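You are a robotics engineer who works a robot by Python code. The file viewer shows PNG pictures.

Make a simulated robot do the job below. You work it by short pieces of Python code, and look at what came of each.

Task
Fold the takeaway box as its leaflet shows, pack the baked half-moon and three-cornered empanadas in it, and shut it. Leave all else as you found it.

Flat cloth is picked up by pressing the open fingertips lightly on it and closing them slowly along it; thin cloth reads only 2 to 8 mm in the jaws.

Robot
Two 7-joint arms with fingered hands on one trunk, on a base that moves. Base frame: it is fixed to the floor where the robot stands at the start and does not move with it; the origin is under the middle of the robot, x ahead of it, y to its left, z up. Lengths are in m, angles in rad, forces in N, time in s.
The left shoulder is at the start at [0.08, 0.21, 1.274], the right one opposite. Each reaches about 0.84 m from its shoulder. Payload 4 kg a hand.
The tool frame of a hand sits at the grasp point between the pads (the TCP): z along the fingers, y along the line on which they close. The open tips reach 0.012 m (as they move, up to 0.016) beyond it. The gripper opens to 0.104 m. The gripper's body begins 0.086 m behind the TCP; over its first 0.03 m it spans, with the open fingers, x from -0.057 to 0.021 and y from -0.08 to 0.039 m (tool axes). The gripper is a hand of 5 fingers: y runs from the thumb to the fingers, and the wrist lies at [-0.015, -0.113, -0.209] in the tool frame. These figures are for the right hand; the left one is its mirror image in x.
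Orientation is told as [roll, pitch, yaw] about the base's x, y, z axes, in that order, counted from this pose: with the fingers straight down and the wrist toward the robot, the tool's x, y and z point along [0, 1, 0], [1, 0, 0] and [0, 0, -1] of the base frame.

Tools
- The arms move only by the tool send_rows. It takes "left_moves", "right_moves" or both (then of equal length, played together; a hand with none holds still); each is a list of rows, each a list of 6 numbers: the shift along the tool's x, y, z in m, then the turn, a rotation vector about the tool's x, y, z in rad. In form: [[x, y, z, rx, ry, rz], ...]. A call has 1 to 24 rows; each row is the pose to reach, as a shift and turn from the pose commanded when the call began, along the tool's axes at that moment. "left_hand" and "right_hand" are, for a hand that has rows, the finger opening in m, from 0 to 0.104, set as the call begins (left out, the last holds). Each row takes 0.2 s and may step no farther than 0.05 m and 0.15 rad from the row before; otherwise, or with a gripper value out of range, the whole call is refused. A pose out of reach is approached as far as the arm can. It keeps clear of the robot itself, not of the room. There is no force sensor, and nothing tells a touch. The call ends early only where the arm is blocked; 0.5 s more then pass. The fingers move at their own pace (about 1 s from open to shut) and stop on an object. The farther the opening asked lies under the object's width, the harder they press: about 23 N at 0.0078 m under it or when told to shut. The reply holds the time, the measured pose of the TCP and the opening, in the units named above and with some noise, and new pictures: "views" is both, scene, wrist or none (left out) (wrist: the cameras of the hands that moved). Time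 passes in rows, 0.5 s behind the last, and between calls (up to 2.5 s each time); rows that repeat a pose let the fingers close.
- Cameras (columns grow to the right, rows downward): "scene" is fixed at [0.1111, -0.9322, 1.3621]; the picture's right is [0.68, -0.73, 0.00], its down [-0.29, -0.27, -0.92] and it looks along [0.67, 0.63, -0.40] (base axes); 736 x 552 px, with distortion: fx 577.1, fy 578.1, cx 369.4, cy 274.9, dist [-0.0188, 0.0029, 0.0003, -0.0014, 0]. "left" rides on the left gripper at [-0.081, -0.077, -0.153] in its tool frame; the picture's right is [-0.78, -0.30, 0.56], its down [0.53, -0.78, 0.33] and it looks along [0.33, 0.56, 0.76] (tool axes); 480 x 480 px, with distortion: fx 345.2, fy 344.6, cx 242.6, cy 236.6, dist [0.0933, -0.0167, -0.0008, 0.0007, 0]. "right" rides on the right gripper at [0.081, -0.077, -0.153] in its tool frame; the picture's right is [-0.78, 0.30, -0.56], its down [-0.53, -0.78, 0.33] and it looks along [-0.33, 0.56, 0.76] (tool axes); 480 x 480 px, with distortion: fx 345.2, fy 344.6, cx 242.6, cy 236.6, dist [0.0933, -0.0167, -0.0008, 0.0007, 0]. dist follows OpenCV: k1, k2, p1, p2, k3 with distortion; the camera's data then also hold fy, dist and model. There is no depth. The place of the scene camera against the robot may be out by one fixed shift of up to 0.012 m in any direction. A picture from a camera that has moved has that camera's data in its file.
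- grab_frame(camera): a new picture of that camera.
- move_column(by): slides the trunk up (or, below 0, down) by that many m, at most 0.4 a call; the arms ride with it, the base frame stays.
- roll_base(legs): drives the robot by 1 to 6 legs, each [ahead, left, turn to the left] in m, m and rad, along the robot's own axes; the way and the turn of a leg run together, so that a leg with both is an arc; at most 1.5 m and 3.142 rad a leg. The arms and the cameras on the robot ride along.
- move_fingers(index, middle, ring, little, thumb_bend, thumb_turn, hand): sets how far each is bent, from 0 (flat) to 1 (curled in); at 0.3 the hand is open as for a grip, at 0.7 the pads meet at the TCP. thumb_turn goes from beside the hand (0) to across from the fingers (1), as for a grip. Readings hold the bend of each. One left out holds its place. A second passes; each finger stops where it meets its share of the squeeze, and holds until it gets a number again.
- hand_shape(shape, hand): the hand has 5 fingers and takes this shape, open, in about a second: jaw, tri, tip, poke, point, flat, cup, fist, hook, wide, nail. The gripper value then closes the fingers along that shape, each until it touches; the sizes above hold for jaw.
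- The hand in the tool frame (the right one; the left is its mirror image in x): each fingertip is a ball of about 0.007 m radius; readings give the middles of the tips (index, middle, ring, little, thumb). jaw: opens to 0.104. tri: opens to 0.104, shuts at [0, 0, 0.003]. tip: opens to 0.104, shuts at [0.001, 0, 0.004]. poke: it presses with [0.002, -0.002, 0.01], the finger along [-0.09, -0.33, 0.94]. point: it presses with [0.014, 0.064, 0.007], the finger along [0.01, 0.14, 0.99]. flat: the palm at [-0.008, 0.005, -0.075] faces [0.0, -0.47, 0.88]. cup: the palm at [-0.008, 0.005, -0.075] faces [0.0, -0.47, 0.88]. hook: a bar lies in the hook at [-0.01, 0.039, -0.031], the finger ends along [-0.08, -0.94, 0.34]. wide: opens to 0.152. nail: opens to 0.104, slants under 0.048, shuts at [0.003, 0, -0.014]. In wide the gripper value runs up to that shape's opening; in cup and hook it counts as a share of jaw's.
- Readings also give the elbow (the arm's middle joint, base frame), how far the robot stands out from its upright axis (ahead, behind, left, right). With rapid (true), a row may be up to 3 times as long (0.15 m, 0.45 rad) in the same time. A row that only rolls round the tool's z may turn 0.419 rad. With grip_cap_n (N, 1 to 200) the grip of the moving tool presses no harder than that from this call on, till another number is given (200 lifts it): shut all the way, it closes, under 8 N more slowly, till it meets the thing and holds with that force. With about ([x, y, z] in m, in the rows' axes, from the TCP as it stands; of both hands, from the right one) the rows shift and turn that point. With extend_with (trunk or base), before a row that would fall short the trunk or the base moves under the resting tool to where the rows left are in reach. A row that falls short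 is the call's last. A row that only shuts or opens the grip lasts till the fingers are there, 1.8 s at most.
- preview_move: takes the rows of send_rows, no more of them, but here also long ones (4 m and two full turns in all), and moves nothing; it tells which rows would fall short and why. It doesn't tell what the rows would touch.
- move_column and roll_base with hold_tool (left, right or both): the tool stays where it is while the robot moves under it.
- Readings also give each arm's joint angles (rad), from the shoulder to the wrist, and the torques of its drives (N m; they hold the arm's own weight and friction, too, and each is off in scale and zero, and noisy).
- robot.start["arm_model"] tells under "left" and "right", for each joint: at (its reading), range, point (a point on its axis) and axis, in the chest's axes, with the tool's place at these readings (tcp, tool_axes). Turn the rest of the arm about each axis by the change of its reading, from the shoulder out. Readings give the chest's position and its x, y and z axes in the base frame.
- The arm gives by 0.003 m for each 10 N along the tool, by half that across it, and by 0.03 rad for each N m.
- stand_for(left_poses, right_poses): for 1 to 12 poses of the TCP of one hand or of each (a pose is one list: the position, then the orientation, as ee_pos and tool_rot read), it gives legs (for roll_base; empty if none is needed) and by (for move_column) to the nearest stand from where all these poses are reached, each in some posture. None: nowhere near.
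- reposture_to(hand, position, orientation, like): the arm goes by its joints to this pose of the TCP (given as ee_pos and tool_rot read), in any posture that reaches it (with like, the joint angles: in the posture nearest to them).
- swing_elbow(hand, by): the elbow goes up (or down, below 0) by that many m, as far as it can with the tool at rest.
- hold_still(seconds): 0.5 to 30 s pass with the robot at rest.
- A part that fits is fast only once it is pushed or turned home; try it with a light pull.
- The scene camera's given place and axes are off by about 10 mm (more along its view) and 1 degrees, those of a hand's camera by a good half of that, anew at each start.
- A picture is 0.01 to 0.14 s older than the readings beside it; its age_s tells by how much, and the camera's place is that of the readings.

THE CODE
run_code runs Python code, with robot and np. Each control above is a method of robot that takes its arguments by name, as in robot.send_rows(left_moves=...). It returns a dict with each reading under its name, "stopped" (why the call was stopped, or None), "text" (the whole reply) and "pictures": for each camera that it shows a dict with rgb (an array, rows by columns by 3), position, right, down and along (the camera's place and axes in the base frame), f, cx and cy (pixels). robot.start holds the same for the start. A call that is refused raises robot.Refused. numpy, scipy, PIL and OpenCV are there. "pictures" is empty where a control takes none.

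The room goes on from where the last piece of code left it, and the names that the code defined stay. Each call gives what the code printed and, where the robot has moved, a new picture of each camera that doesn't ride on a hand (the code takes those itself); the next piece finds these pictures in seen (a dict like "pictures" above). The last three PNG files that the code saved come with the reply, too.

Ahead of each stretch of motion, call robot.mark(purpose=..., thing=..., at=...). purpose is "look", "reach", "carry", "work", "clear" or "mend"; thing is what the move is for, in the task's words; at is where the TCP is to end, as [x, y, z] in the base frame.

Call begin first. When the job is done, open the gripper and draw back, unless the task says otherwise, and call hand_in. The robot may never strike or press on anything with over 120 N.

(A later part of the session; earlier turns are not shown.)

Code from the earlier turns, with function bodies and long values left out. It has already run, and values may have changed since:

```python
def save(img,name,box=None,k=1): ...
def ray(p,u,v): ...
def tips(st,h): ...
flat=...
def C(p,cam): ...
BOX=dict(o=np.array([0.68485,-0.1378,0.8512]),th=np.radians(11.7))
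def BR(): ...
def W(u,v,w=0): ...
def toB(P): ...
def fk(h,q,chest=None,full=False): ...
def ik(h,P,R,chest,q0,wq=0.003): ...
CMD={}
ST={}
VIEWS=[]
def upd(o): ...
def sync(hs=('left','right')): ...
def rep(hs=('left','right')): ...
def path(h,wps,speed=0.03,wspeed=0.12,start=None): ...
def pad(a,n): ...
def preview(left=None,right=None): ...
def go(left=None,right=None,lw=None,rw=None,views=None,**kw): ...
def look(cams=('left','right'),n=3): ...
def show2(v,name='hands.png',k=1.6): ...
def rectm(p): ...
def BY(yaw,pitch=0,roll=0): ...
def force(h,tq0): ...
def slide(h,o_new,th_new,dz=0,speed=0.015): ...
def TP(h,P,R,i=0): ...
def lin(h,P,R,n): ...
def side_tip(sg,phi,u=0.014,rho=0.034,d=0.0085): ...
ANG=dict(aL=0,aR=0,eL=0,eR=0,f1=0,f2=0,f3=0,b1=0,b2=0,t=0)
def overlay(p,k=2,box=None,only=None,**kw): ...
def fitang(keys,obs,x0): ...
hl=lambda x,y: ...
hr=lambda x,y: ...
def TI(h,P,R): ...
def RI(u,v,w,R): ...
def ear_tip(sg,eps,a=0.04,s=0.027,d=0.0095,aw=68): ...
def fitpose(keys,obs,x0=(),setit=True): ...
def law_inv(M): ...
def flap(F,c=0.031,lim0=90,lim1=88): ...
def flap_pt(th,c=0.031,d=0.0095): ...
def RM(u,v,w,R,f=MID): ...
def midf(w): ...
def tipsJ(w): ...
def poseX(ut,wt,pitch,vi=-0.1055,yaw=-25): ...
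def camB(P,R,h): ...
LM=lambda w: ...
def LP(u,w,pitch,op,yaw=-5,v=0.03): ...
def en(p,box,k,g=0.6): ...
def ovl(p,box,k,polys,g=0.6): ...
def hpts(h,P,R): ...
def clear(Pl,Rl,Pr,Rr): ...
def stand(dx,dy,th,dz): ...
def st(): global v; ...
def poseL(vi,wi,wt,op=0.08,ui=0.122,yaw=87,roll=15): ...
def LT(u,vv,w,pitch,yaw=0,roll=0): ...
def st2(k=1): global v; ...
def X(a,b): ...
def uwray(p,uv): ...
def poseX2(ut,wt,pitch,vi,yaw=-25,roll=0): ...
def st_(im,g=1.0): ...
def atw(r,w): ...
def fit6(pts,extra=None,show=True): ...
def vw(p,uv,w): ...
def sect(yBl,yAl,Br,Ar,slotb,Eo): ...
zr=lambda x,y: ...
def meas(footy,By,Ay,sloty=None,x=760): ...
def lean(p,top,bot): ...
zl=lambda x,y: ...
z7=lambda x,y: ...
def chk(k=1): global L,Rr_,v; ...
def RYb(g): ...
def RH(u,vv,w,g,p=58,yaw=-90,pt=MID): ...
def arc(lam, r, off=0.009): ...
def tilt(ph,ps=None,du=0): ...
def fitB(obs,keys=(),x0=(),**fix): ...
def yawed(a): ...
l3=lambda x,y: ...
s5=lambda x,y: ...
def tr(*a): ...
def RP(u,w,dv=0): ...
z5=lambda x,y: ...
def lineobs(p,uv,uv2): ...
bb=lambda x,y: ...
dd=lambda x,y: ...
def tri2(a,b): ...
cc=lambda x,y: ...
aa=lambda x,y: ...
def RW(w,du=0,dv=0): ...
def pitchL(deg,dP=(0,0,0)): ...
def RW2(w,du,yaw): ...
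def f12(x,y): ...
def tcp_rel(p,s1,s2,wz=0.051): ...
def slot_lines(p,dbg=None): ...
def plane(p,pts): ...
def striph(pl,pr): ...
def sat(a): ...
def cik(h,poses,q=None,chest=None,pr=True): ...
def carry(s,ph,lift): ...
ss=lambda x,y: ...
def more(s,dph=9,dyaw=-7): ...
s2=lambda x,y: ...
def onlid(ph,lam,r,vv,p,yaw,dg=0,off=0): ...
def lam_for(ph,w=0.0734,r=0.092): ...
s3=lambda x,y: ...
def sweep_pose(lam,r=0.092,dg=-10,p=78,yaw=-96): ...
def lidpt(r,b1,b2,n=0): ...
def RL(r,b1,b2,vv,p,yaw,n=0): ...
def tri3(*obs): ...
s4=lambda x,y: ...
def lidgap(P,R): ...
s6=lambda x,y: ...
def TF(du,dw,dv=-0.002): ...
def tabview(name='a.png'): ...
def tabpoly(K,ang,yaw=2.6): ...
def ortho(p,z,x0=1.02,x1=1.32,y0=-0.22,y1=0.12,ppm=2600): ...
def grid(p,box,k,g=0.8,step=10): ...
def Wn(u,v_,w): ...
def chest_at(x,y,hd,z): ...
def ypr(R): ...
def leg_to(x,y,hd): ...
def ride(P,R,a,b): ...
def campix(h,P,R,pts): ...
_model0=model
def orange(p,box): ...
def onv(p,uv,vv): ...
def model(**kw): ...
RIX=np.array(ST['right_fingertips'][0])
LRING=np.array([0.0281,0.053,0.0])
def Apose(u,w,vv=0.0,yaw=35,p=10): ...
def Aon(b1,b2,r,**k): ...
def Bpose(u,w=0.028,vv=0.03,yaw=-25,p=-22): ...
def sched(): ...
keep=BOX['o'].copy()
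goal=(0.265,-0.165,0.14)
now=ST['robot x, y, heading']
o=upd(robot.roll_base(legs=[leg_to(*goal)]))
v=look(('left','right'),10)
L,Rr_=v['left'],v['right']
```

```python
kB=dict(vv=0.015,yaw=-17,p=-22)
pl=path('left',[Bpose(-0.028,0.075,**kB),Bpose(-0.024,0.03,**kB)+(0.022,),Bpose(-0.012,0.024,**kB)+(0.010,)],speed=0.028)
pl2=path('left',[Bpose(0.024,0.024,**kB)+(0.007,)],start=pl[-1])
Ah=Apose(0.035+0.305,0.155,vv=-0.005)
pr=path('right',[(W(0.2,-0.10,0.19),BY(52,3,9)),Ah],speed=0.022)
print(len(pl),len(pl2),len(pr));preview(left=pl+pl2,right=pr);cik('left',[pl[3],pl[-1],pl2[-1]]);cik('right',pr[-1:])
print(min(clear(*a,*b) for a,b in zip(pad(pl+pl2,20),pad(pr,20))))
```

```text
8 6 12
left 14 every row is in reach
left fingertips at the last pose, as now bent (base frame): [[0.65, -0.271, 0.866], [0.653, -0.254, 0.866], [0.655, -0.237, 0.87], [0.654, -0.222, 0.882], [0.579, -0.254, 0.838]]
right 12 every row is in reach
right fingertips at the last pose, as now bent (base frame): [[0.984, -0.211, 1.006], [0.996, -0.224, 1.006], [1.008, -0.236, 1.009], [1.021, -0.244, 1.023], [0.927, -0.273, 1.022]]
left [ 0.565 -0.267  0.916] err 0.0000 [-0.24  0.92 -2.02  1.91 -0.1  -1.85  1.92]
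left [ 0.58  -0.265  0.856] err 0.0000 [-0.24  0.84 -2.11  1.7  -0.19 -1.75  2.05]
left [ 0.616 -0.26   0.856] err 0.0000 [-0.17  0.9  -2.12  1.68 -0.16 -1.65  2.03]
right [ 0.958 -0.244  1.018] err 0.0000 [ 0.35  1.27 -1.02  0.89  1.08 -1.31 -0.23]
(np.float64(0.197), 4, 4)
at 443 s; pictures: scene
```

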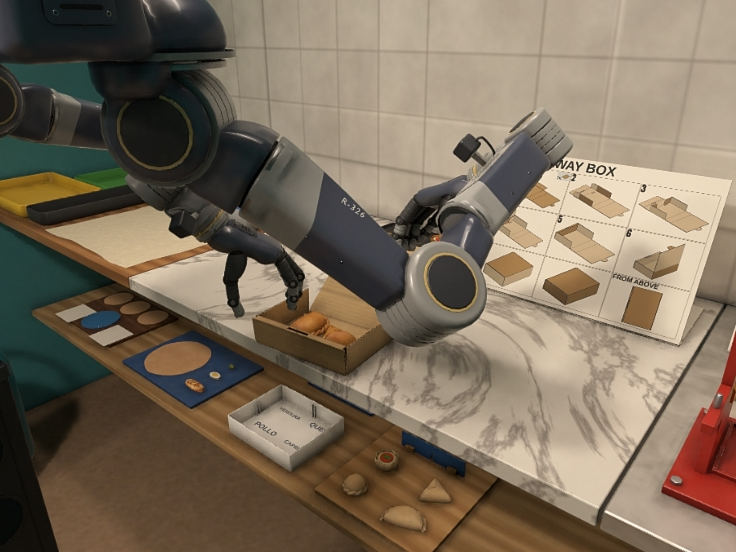

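```python
Ah=Apose(0.035+0.305,0.16,vv=-0.005)
pr=path('right',[(W(0.2,-0.10,0.19),BY(52,3,9)),Ah],speed=0.021)
robot.mark(purpose='work',thing='takeaway box',at=pl2[-1][0].round(3).tolist())
go(left=pl+pl2,right=pr,lw=0.09,grip_cap_n=200)
rep();print(toB(tips(ST,'left')))
v=look(('left','right','scene'),10);L,Rr_,S=v['left'],v['right'],v['scene'];show2(v)
keep=BOX['o'].copy();BOX['o']=W(0.035,0,0);save(np.hstack([overlay(L,1.6),overlay(Rr_,1.6)]),'a.png');save(overlay(S,4,(220,190,480,400)),'b.png')
```

```text
left pos [ 0.6154 -0.2591  0.8543] box [-0.0313  0.0032  0.0024] err mm [-0.2  0.7 -1.7] rot err [-0.001 -0.004  0.001] w 0.09 
   bend [0.35, 0.35, 0.35, 0.36, 0.36, 0.98] q [-0.173, 0.894, -2.115, 1.681, -0.173, -1.663, 2.028] tq [0.06, 8.91, 3.92, 3.12, -1.07, -0.51, -0.02]
right pos [ 0.959  -0.2449  1.0232] box [ 0.3106 -0.034   0.1713] err mm [ 1.  -0.7  0.4] rot err [ 0.001  0.    -0.003] w 0.0696 
   bend [0.43, 0.43, 0.43, 0.43, 0.43, 0.99] q [0.361, 1.276, -1.026, 0.908, 1.089, -1.323, -0.215] tq [-0.61, 16.28, 4.64, 3.59, 0.12, 0.79, -0.01]
[[ 0.0155 -0.0175  0.0183]
 [ 0.0195 -0.0012  0.0176]
 [ 0.0234  0.0164  0.0207]
 [ 0.0215  0.0321  0.0369]
 [-0.0773  0.0179 -0.0197]]
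at 446 s; pictures: scene, hands.png, a.png, b.png
```

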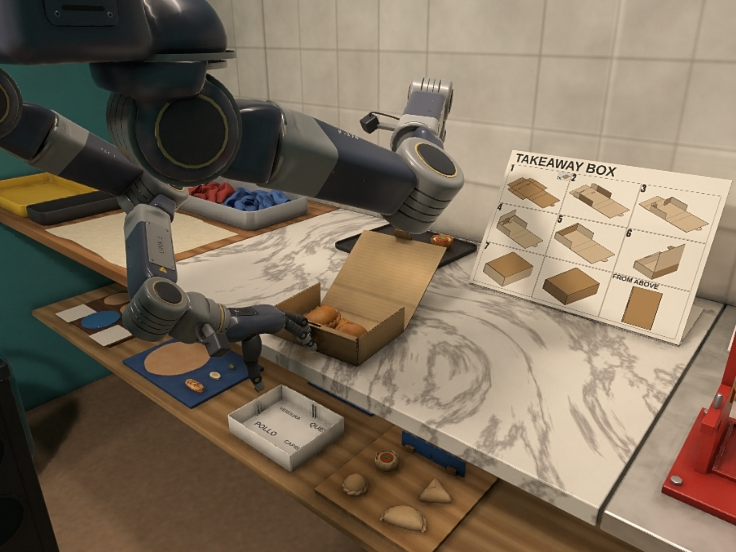

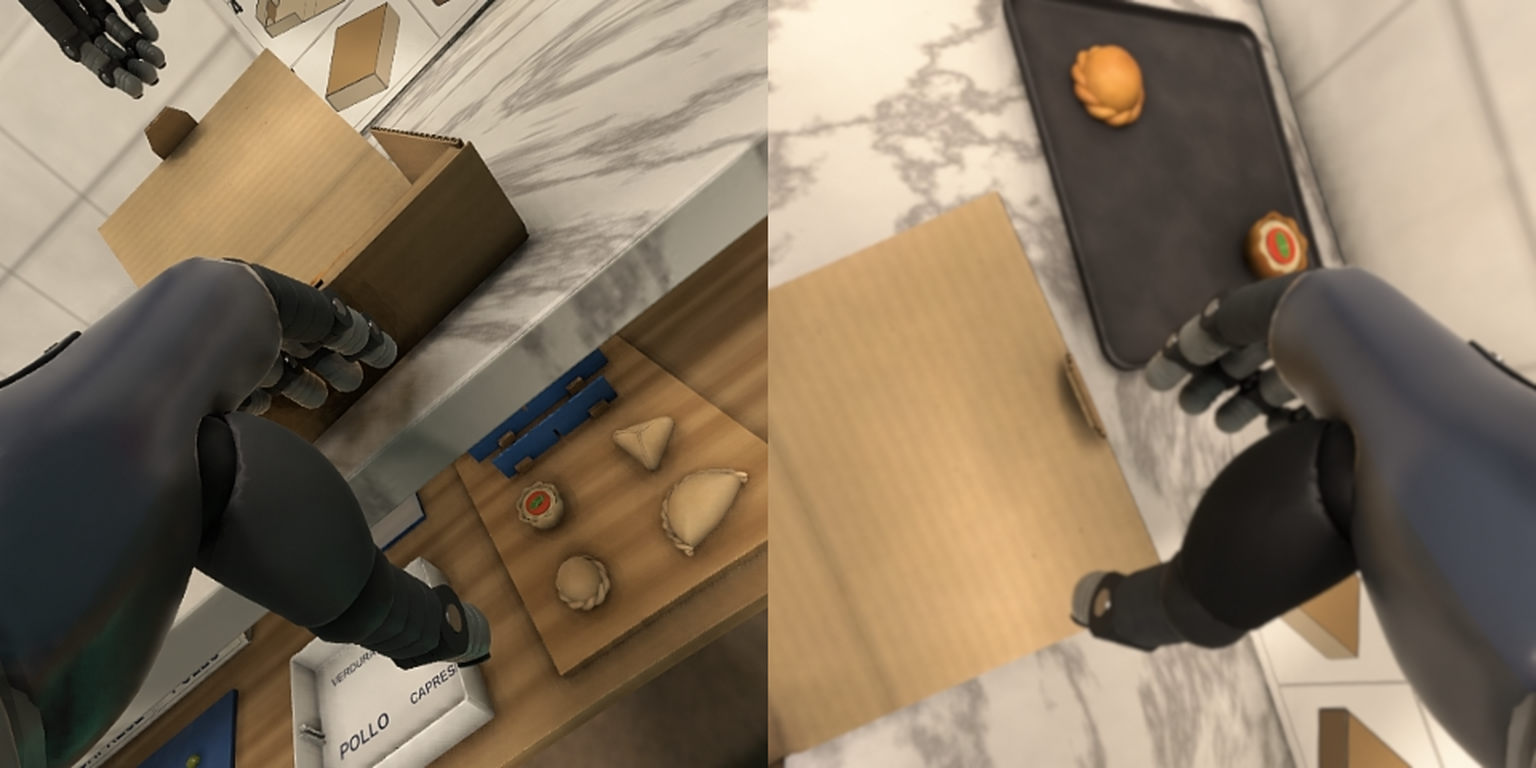

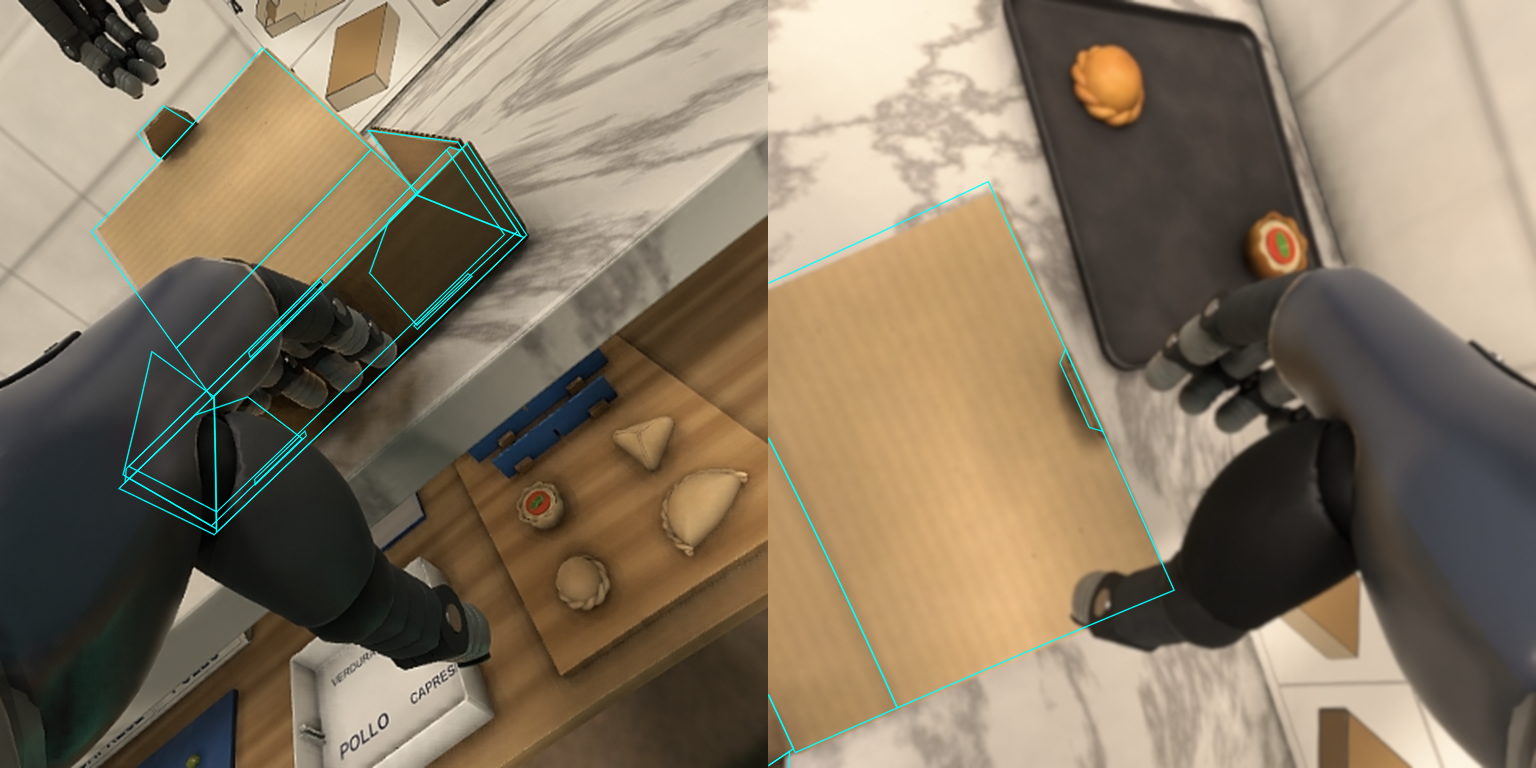

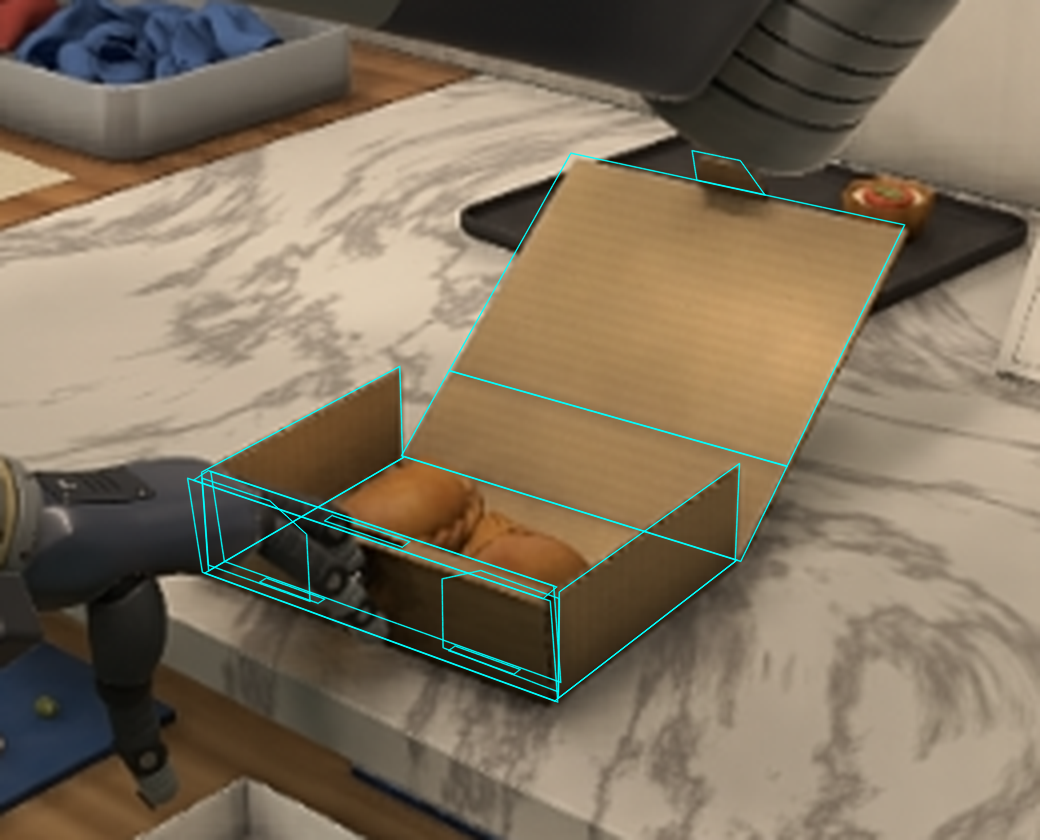

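```python
s4_=lambda x,y:((x+.5)/4+220-.5,(y+.5)/4+190-.5)
obs=[(L,'lid',3,hl(98,231)),(L,'lid',2,hl(266,50)),(L,'wallR',2,hl(372,128)),(L,'front',1,hl(527,235)),(L,'front',2,hl(468,140)),(Rr_,'lid',3,hr(997,192)),(S,'lid',3,s4_(573,158)),(S,'lid',2,s4_(907,227)),(S,'front',1,s4_(556,702)),(S,'wallL',2,s4_(402,370))]
fitpose(['b1'],obs,[38])
print(toB(tips(ST,'left')))
sc=sched()
pr0=path('right',[Apose(0.306,0.125)+(0.02,),Apose(0.301,0.098)+(0.014,)])
pr1=path('right',[Aon(*s)+(0.016,) for s in sc[:6]],start=pr0[-1])
print(len(pr0),len(pr1));preview(right=pr0+pr1)
robot.mark(purpose='reach',thing='takeaway box lid',at=pr0[-1][0].round(3).tolist())
go(right=pr0)
v0=look(('left',),3)
robot.mark(purpose='work',thing='takeaway box lid',at=pr1[-1][0].round(3).tolist())
go(right=pr1)
rep();print(toB(tips(ST,'right')));print(sc[5])
v=look(('left','right','scene'),8);L,Rr_,S=v['left'],v['right'],v['scene']
kw=dict(b1=sc[5][0],b2=sc[5][1])
save(np.hstack([overlay(L,1.6,**kw),overlay(Rr_,1.6,**kw)]),'a.png');save(overlay(S,4,(220,190,480,400),**kw),'b.png')
```

```text
o [ 0.6816 -0.253   0.8519] th 8.12 {'b1': np.float64(36.7)} [ 0.3 -0.1  0.9 -0.7 -1.3 -0.1  0.7 -0.7  0.3  1.1 -0.5 -1.1  1.3 -0.1  0.9  0.9  0.3  0.1  0.2 -1.1]
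[[-0.0194 -0.0171  0.0183]
 [-0.0155 -0.0007  0.0176]
 [-0.0118  0.017   0.0207]
 [-0.0138  0.0326  0.0369]
 [-0.1125  0.0176 -0.0197]]
4 13
right 17 every row is in reach
right fingertips at the last pose, as now bent (base frame): [[0.795, -0.236, 1.003], [0.806, -0.249, 1.003], [0.818, -0.261, 1.006], [0.832, -0.269, 1.019], [0.738, -0.297, 1.019]]
left pos [ 0.6149 -0.2594  0.8545] box [-0.0669  0.0031  0.0026] err mm [-0.7  0.4 -1.5] rot err [-0.001 -0.004 -0.   ] w 0.0899 
   bend [0.35, 0.36, 0.36, 0.36, 0.36, 0.98] q [-0.173, 0.892, -2.117, 1.677, -0.175, -1.662, 2.028] tq [-0.3, 8.67, 3.62, 2.5, -1.18, -0.65, 0.02]
right pos [ 0.7706 -0.2704  1.0162] box [ 0.0857 -0.0298  0.1643] err mm [ 2.1 -1.4  1.9] rot err [ 0.001 -0.003 -0.006] w 0.0712 
   bend [0.42, 0.43, 0.43, 0.43, 0.43, 0.99] q [0.796, 0.991, -1.204, 1.838, 0.951, -1.553, 0.187] tq [-0.89, 9.81, 4.03, 2.9, 0.21, 0.23, -0.04]
[[ 0.1175 -0.0012  0.1533]
 [ 0.1256 -0.0154  0.153 ]
 [ 0.1356 -0.03    0.1563]
 [ 0.1471 -0.0391  0.1701]
 [ 0.0505 -0.0543  0.1692]]
(np.float64(81.33333333333333), np.float64(33.33333333333333), np.float64(0.15833333333333335))
at 451 s; pictures: scene, a.png, b.png
```

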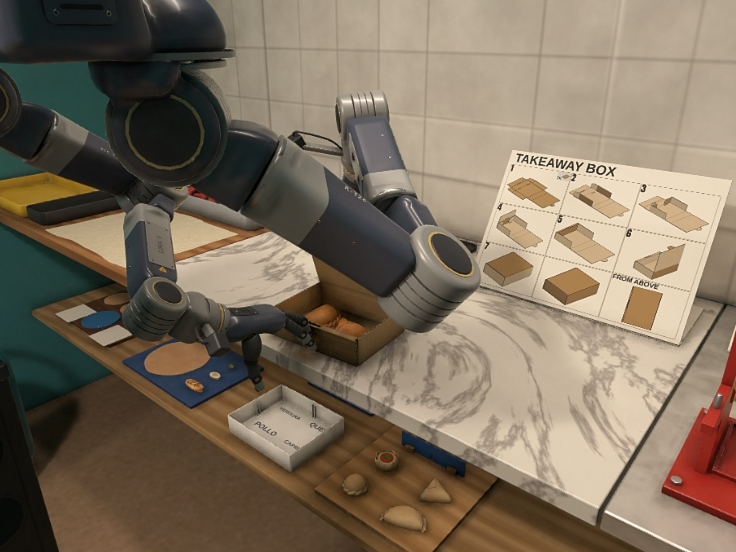

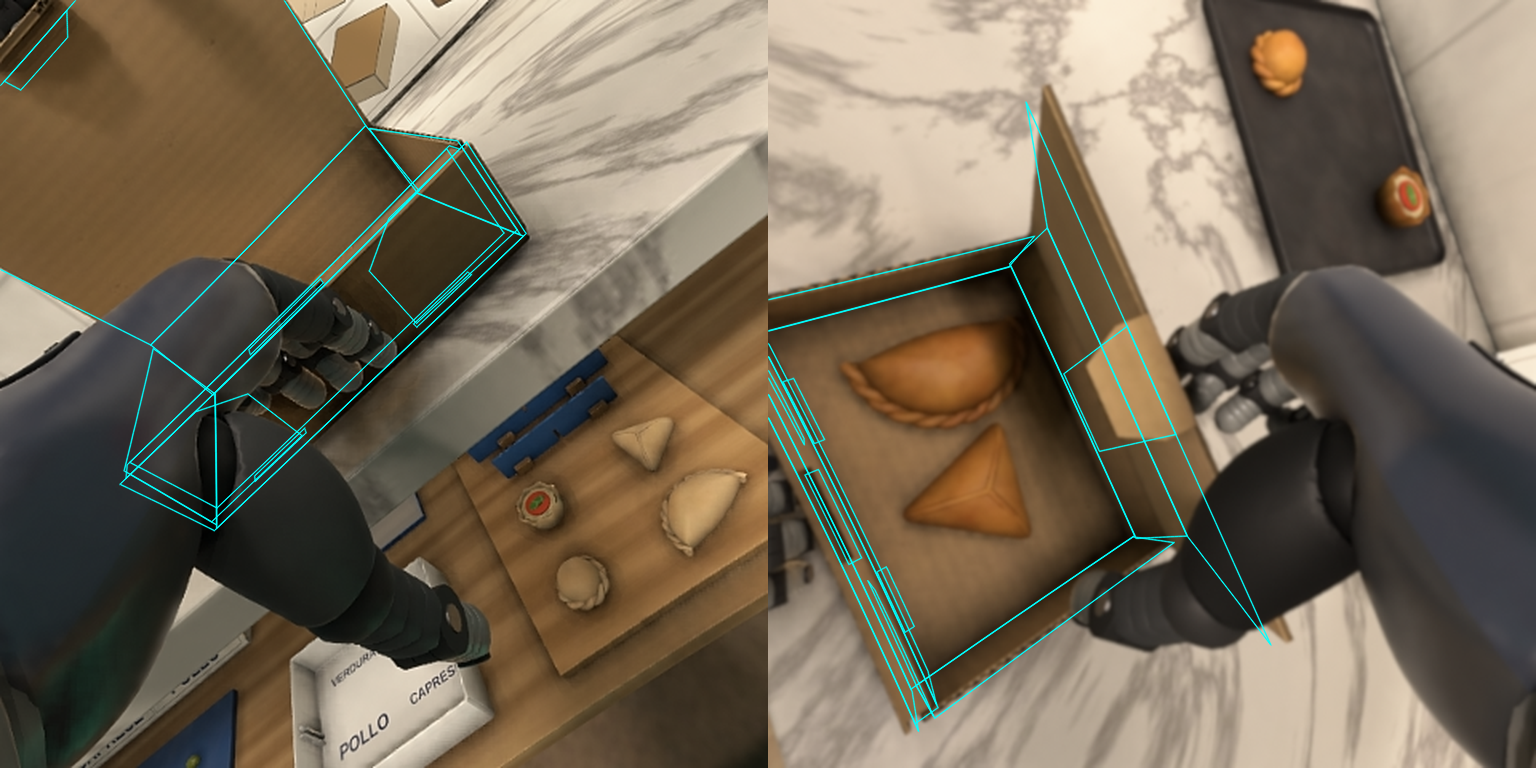

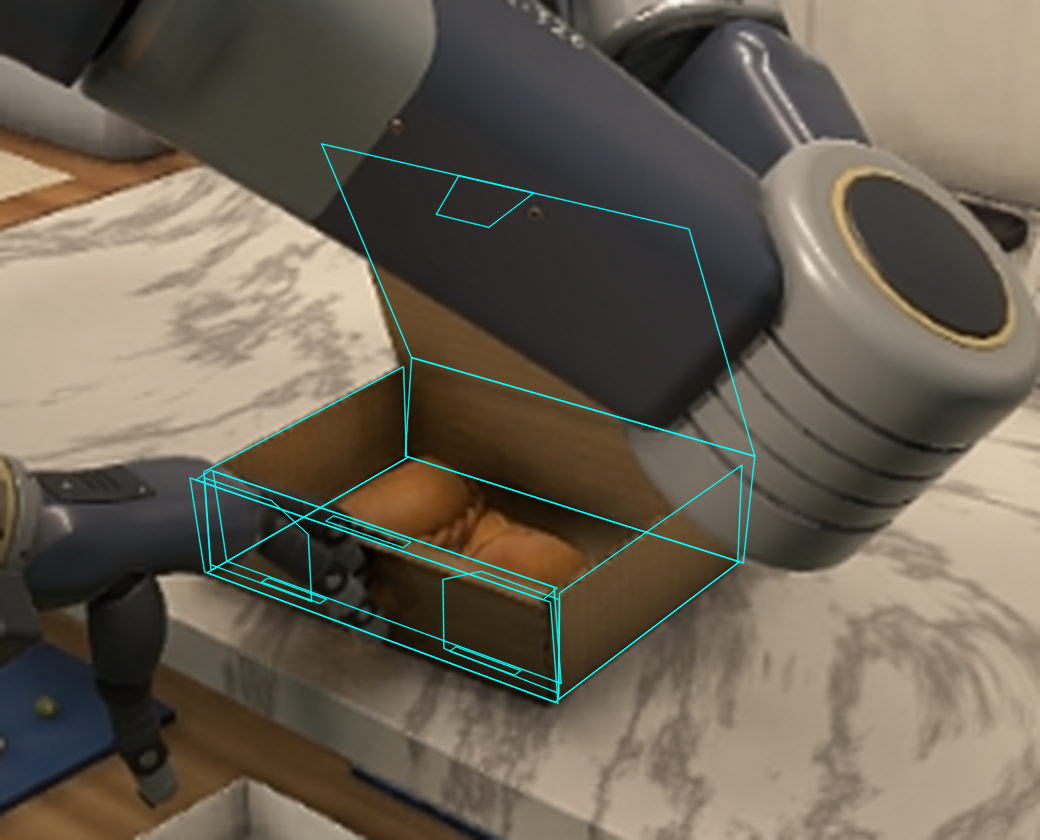

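```python
pr=path('right',[Aon(90,b,0.156)+(0.014,) for b in (32,42,52,62,71)])
print(len(pr));preview(right=pr);print(clear(*CMD['left'],*pr[-1]))
robot.mark(purpose='work',thing='takeaway box lid',at=pr[-1][0].round(3).tolist())
go(right=pr)
rep();print(toB(tips(ST,'right')))
v=look(('left','right','scene'),10);L,Rr_,S=v['left'],v['right'],v['scene']
ANG.update(b1=90,b2=71);show2(v)
save(np.hstack([overlay(L,1.6),overlay(Rr_,1.6)]),'a.png');save(overlay(S,4,(220,190,480,400)),'b.png')
```

```text
7
right 7 every row is in reach
right fingertips at the last pose, as now bent (base frame): [[0.729, -0.245, 0.945], [0.74, -0.258, 0.945], [0.752, -0.27, 0.948], [0.765, -0.278, 0.961], [0.671, -0.307, 0.961]]
(np.float64(0.069), 4, 5)
left pos [ 0.6149 -0.2593  0.8545] box [-0.0669  0.0032  0.0026] err mm [-0.7  0.5 -1.5] rot err [ 0.001 -0.006  0.002] w 0.0907 
   bend [0.35, 0.35, 0.35, 0.36, 0.36, 0.98] q [-0.171, 0.892, -2.117, 1.677, -0.175, -1.66, 2.03] tq [0.28, 8.98, 3.78, 2.58, -1.22, -0.55, 0.03]
right pos [ 0.7032 -0.2774  0.9548] box [ 0.018  -0.0272  0.1029] err mm [ 1.1  1.1 -1.2] rot err [-0.     0.    -0.006] w 0.0684 
   bend [0.44, 0.43, 0.43, 0.43, 0.43, 0.99] q [1.054, 0.763, -1.485, 2.039, 0.749, -1.496, 0.182] tq [-0.15, 6.67, 3.46, 3.51, -0.27, 0.74, -0.08]
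[[ 0.0471  0.0008  0.0927]
 [ 0.0579 -0.0128  0.0915]
 [ 0.0678 -0.0274  0.0948]
 [ 0.0794 -0.0364  0.1085]
 [-0.0172 -0.0517  0.1079]]
at 453 s; pictures: scene, hands.png, a.png, b.png
```

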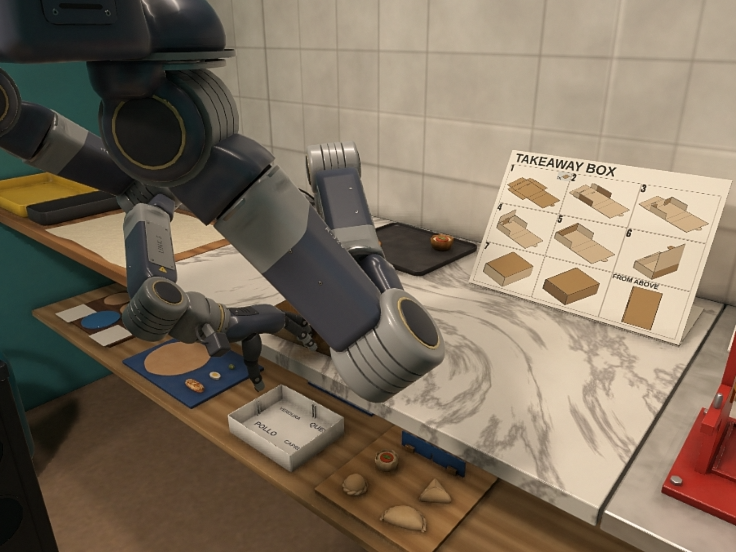

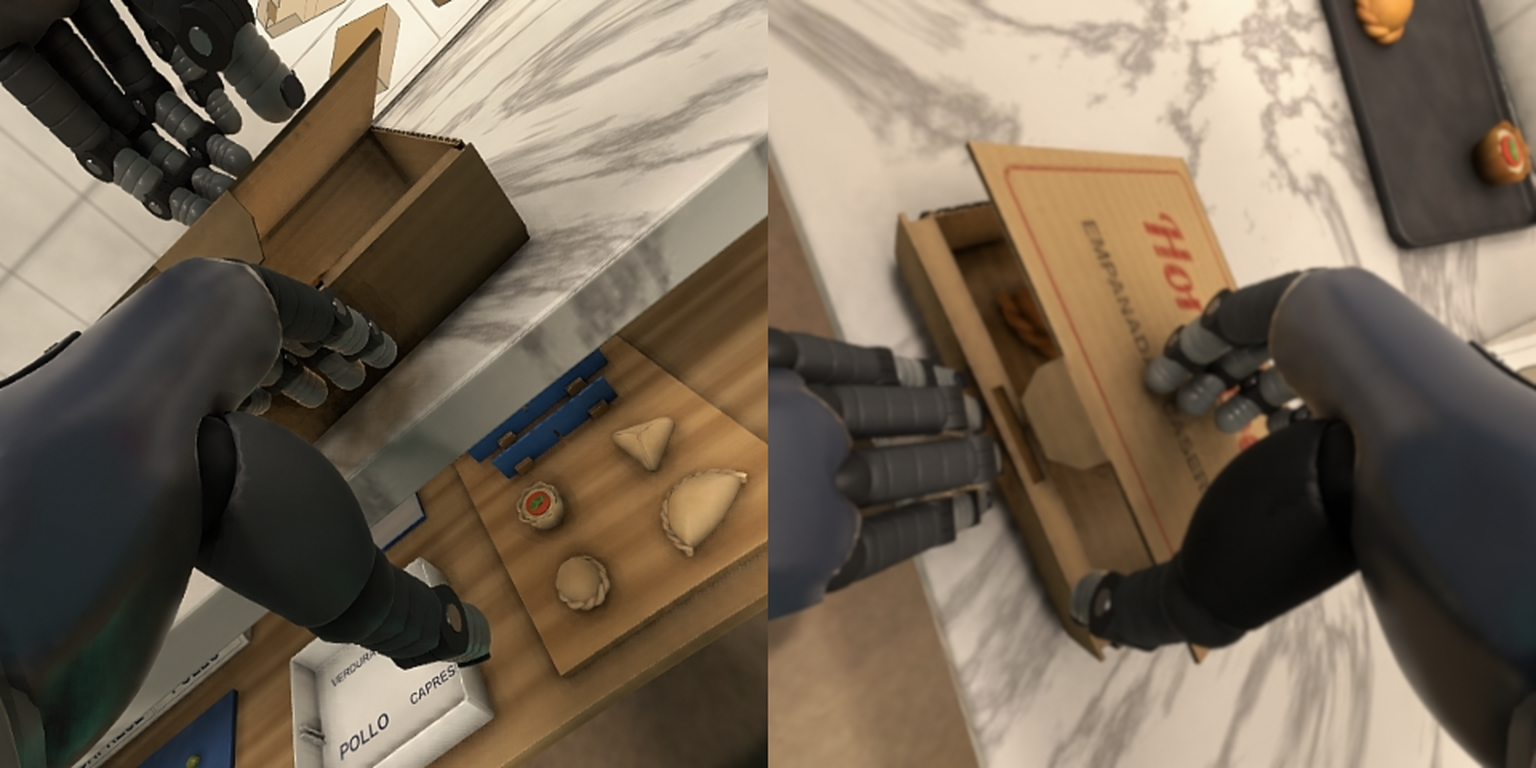

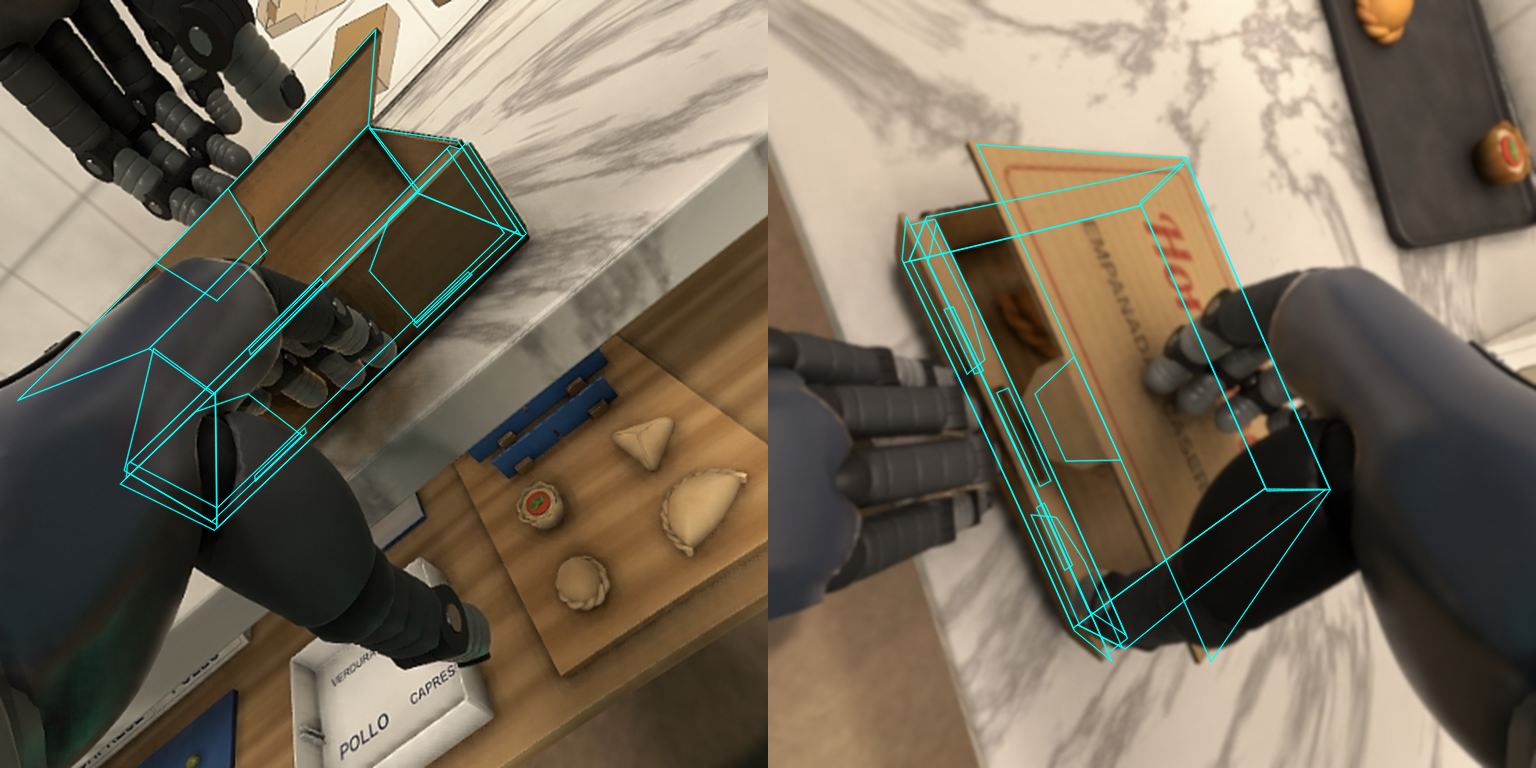

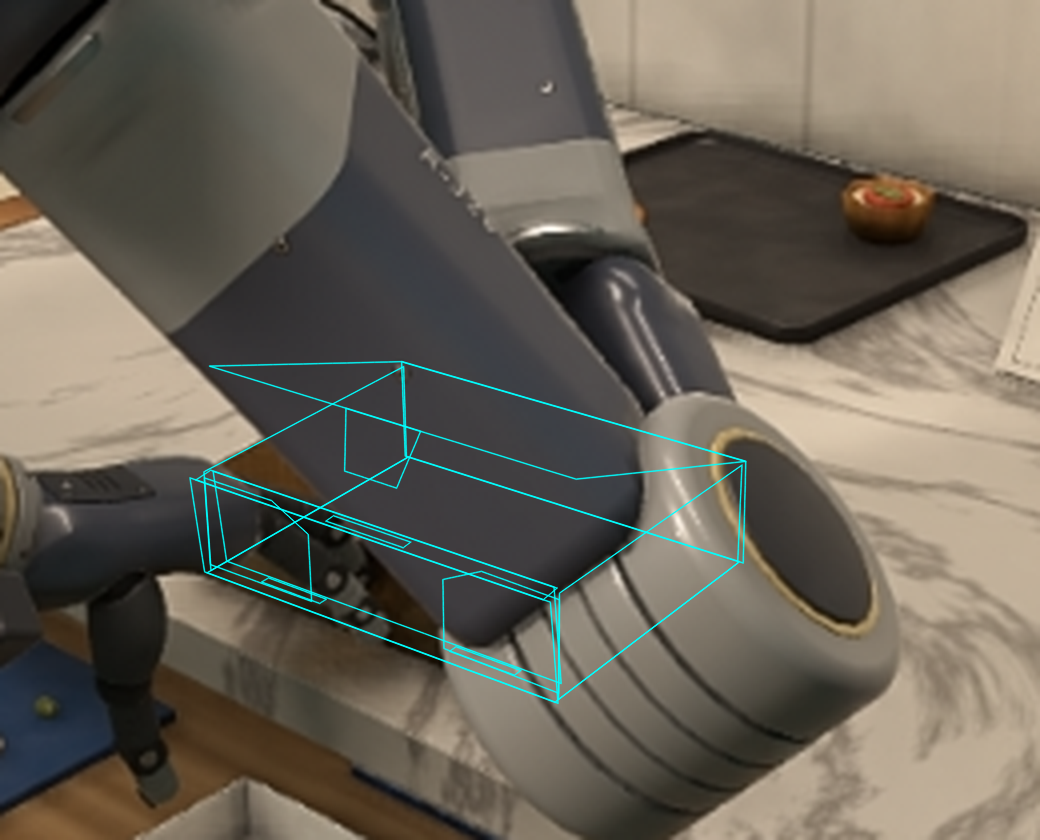

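```python
v=look(('left','right'),24);L,Rr_=v['left'],v['right']
save(st_(grid(Rr_,(120,205,240,315),10,0.8)),'a.png');save(st_(grid(L,(100,105,230,200),9,0.6)),'b.png')
```

```text
at 453 s; pictures: a.png, b.png
```

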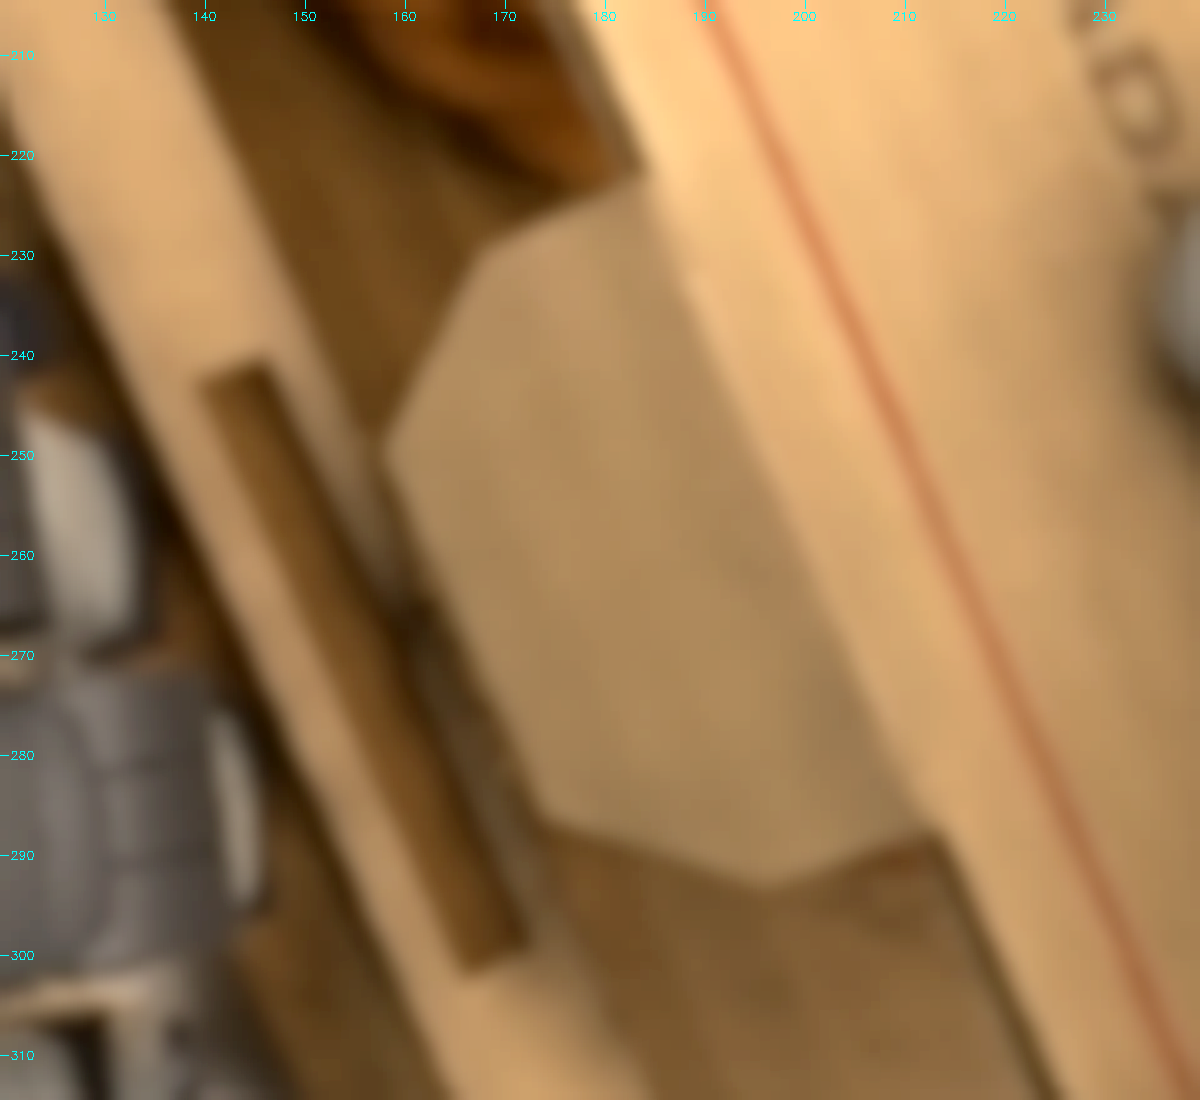

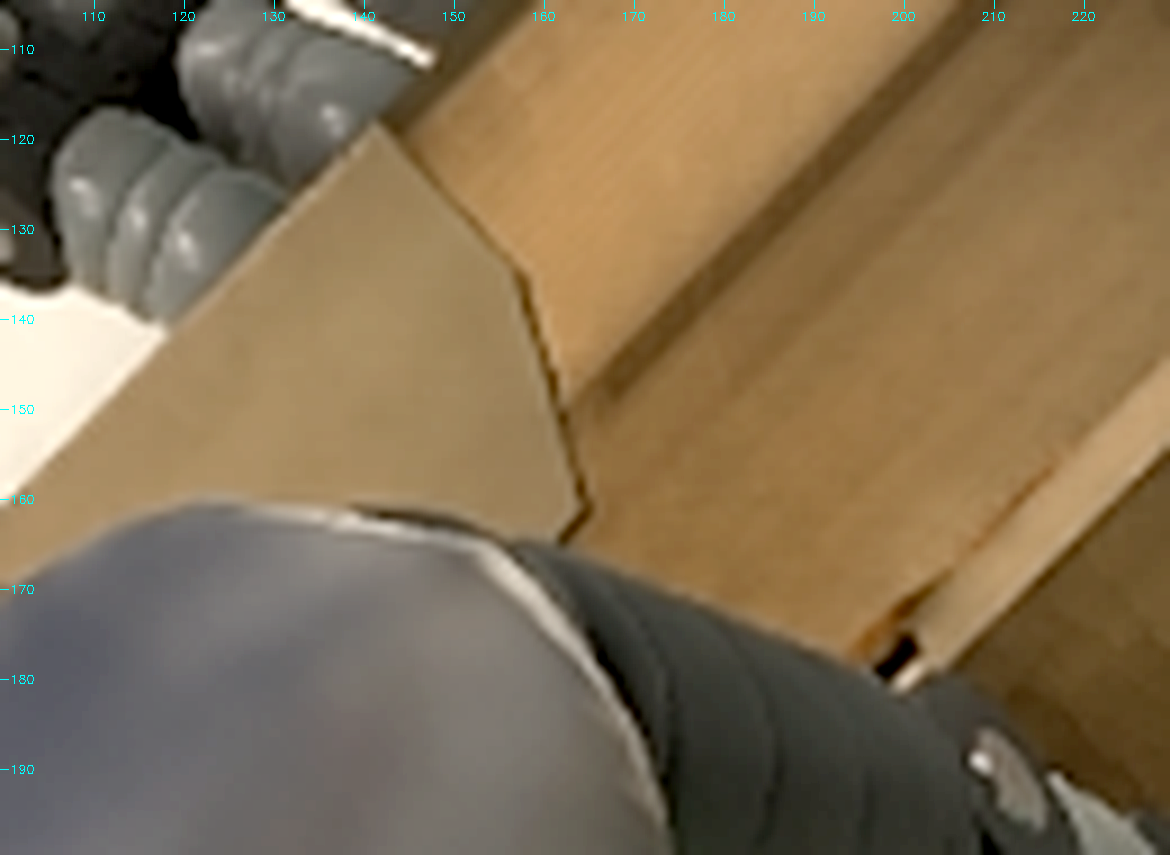

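```python
T3={}
for n,a,b in [('tip',(164,161),(174.3,287.2)),('shoulder',(157,134.5),(196.5,293.5)),('root',(141.3,118.2),(212.7,287.5)),('slot front',(201.5,177),(166,302.3)),('slot back',(200.3,174.7),(172.7,299.3)),('lid R',hl(378,31),hr(1197,663)),('front R',hl(469,141),hr(1102,660))]:
    P,e=tri3((L,a),(Rr_,b));T3[n]=toB(P);print(n,toB(P),e)
piv=np.array([0.1435,0.051]);t=T3['tip'][[0,2]]-piv;rad=np.linalg.norm(t);wz=T3['slot front'][2]
print('radius',rad,'outer face lands at u',piv[0]-np.sqrt(rad**2-(wz-piv[1])**2),'angle to go',np.degrees(np.arcsin(t[1]/rad)-np.arcsin((wz-piv[1])/rad)))
d=T3['tip']-T3['root'];print('tab dir',np.degrees(np.arctan2(d[2],d[0]))%360,np.hypot(d[0],d[2]))
```

```text
tip [-0.0027 -0.0112  0.0721] [[-0.4, 0.5], [0.3, 0.5]]
shoulder [ 0.0034 -0.0192  0.0844] [[-0.4, 0.7], [0.4, 0.7]]
root [ 0.0089 -0.019   0.096 ] [[-0.5, 0.9], [0.6, 0.9]]
slot front [-0.0036 -0.0201  0.0489] [[-0.6, 0.8], [0.5, 0.8]]
slot back [ 0.0011 -0.0203  0.049 ] [[-0.5, 0.7], [0.5, 0.7]]
lid R [ 0.0085 -0.0965  0.0951] [[-0.6, 1.6], [0.7, 1.5]]
front R [-0.0078 -0.0962  0.049 ] [[-1.1, 2.1], [0.8, 2.0]]
radius 0.1476735681774826 outer face lands at u -0.0041583836548545194 angle to go 9.046760254133467
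tab dir 244.09781409219144 0.026499702638572306
at 453 s; pictures: none, as the robot has not moved
```

```python
def dB(h,du=0,dv=0,dw=0,base=None): 
    P,R=base or CMD[h];return (P+BR()@np.array([du,dv,dw]),R)
pr=path('right',[dB('right',-0.0012,0,-0.0135)+(0.0045,)])
robot.mark(purpose='work',thing='takeaway box lid',at=pr[-1][0].round(3).tolist())
go(right=pr)
print(toB(tips(ST,'right'))[:2],ST['right_bend'])
v=look(('left','right'),20);L,Rr_=v['left'],v['right']
save(st_(grid(Rr_,(110,200,230,310),10,0.8)),'a.png');save(st_(grid(L,(120,115,250,210),9,0.6)),'b.png');show2(v)
```

```text
[[ 0.0462  0.0002  0.08  ]
 [ 0.0559 -0.0131  0.079 ]] [0.43, 0.43, 0.43, 0.43, 0.43, 0.99]
at 455 s; pictures: scene, a.png, b.png, hands.png
```

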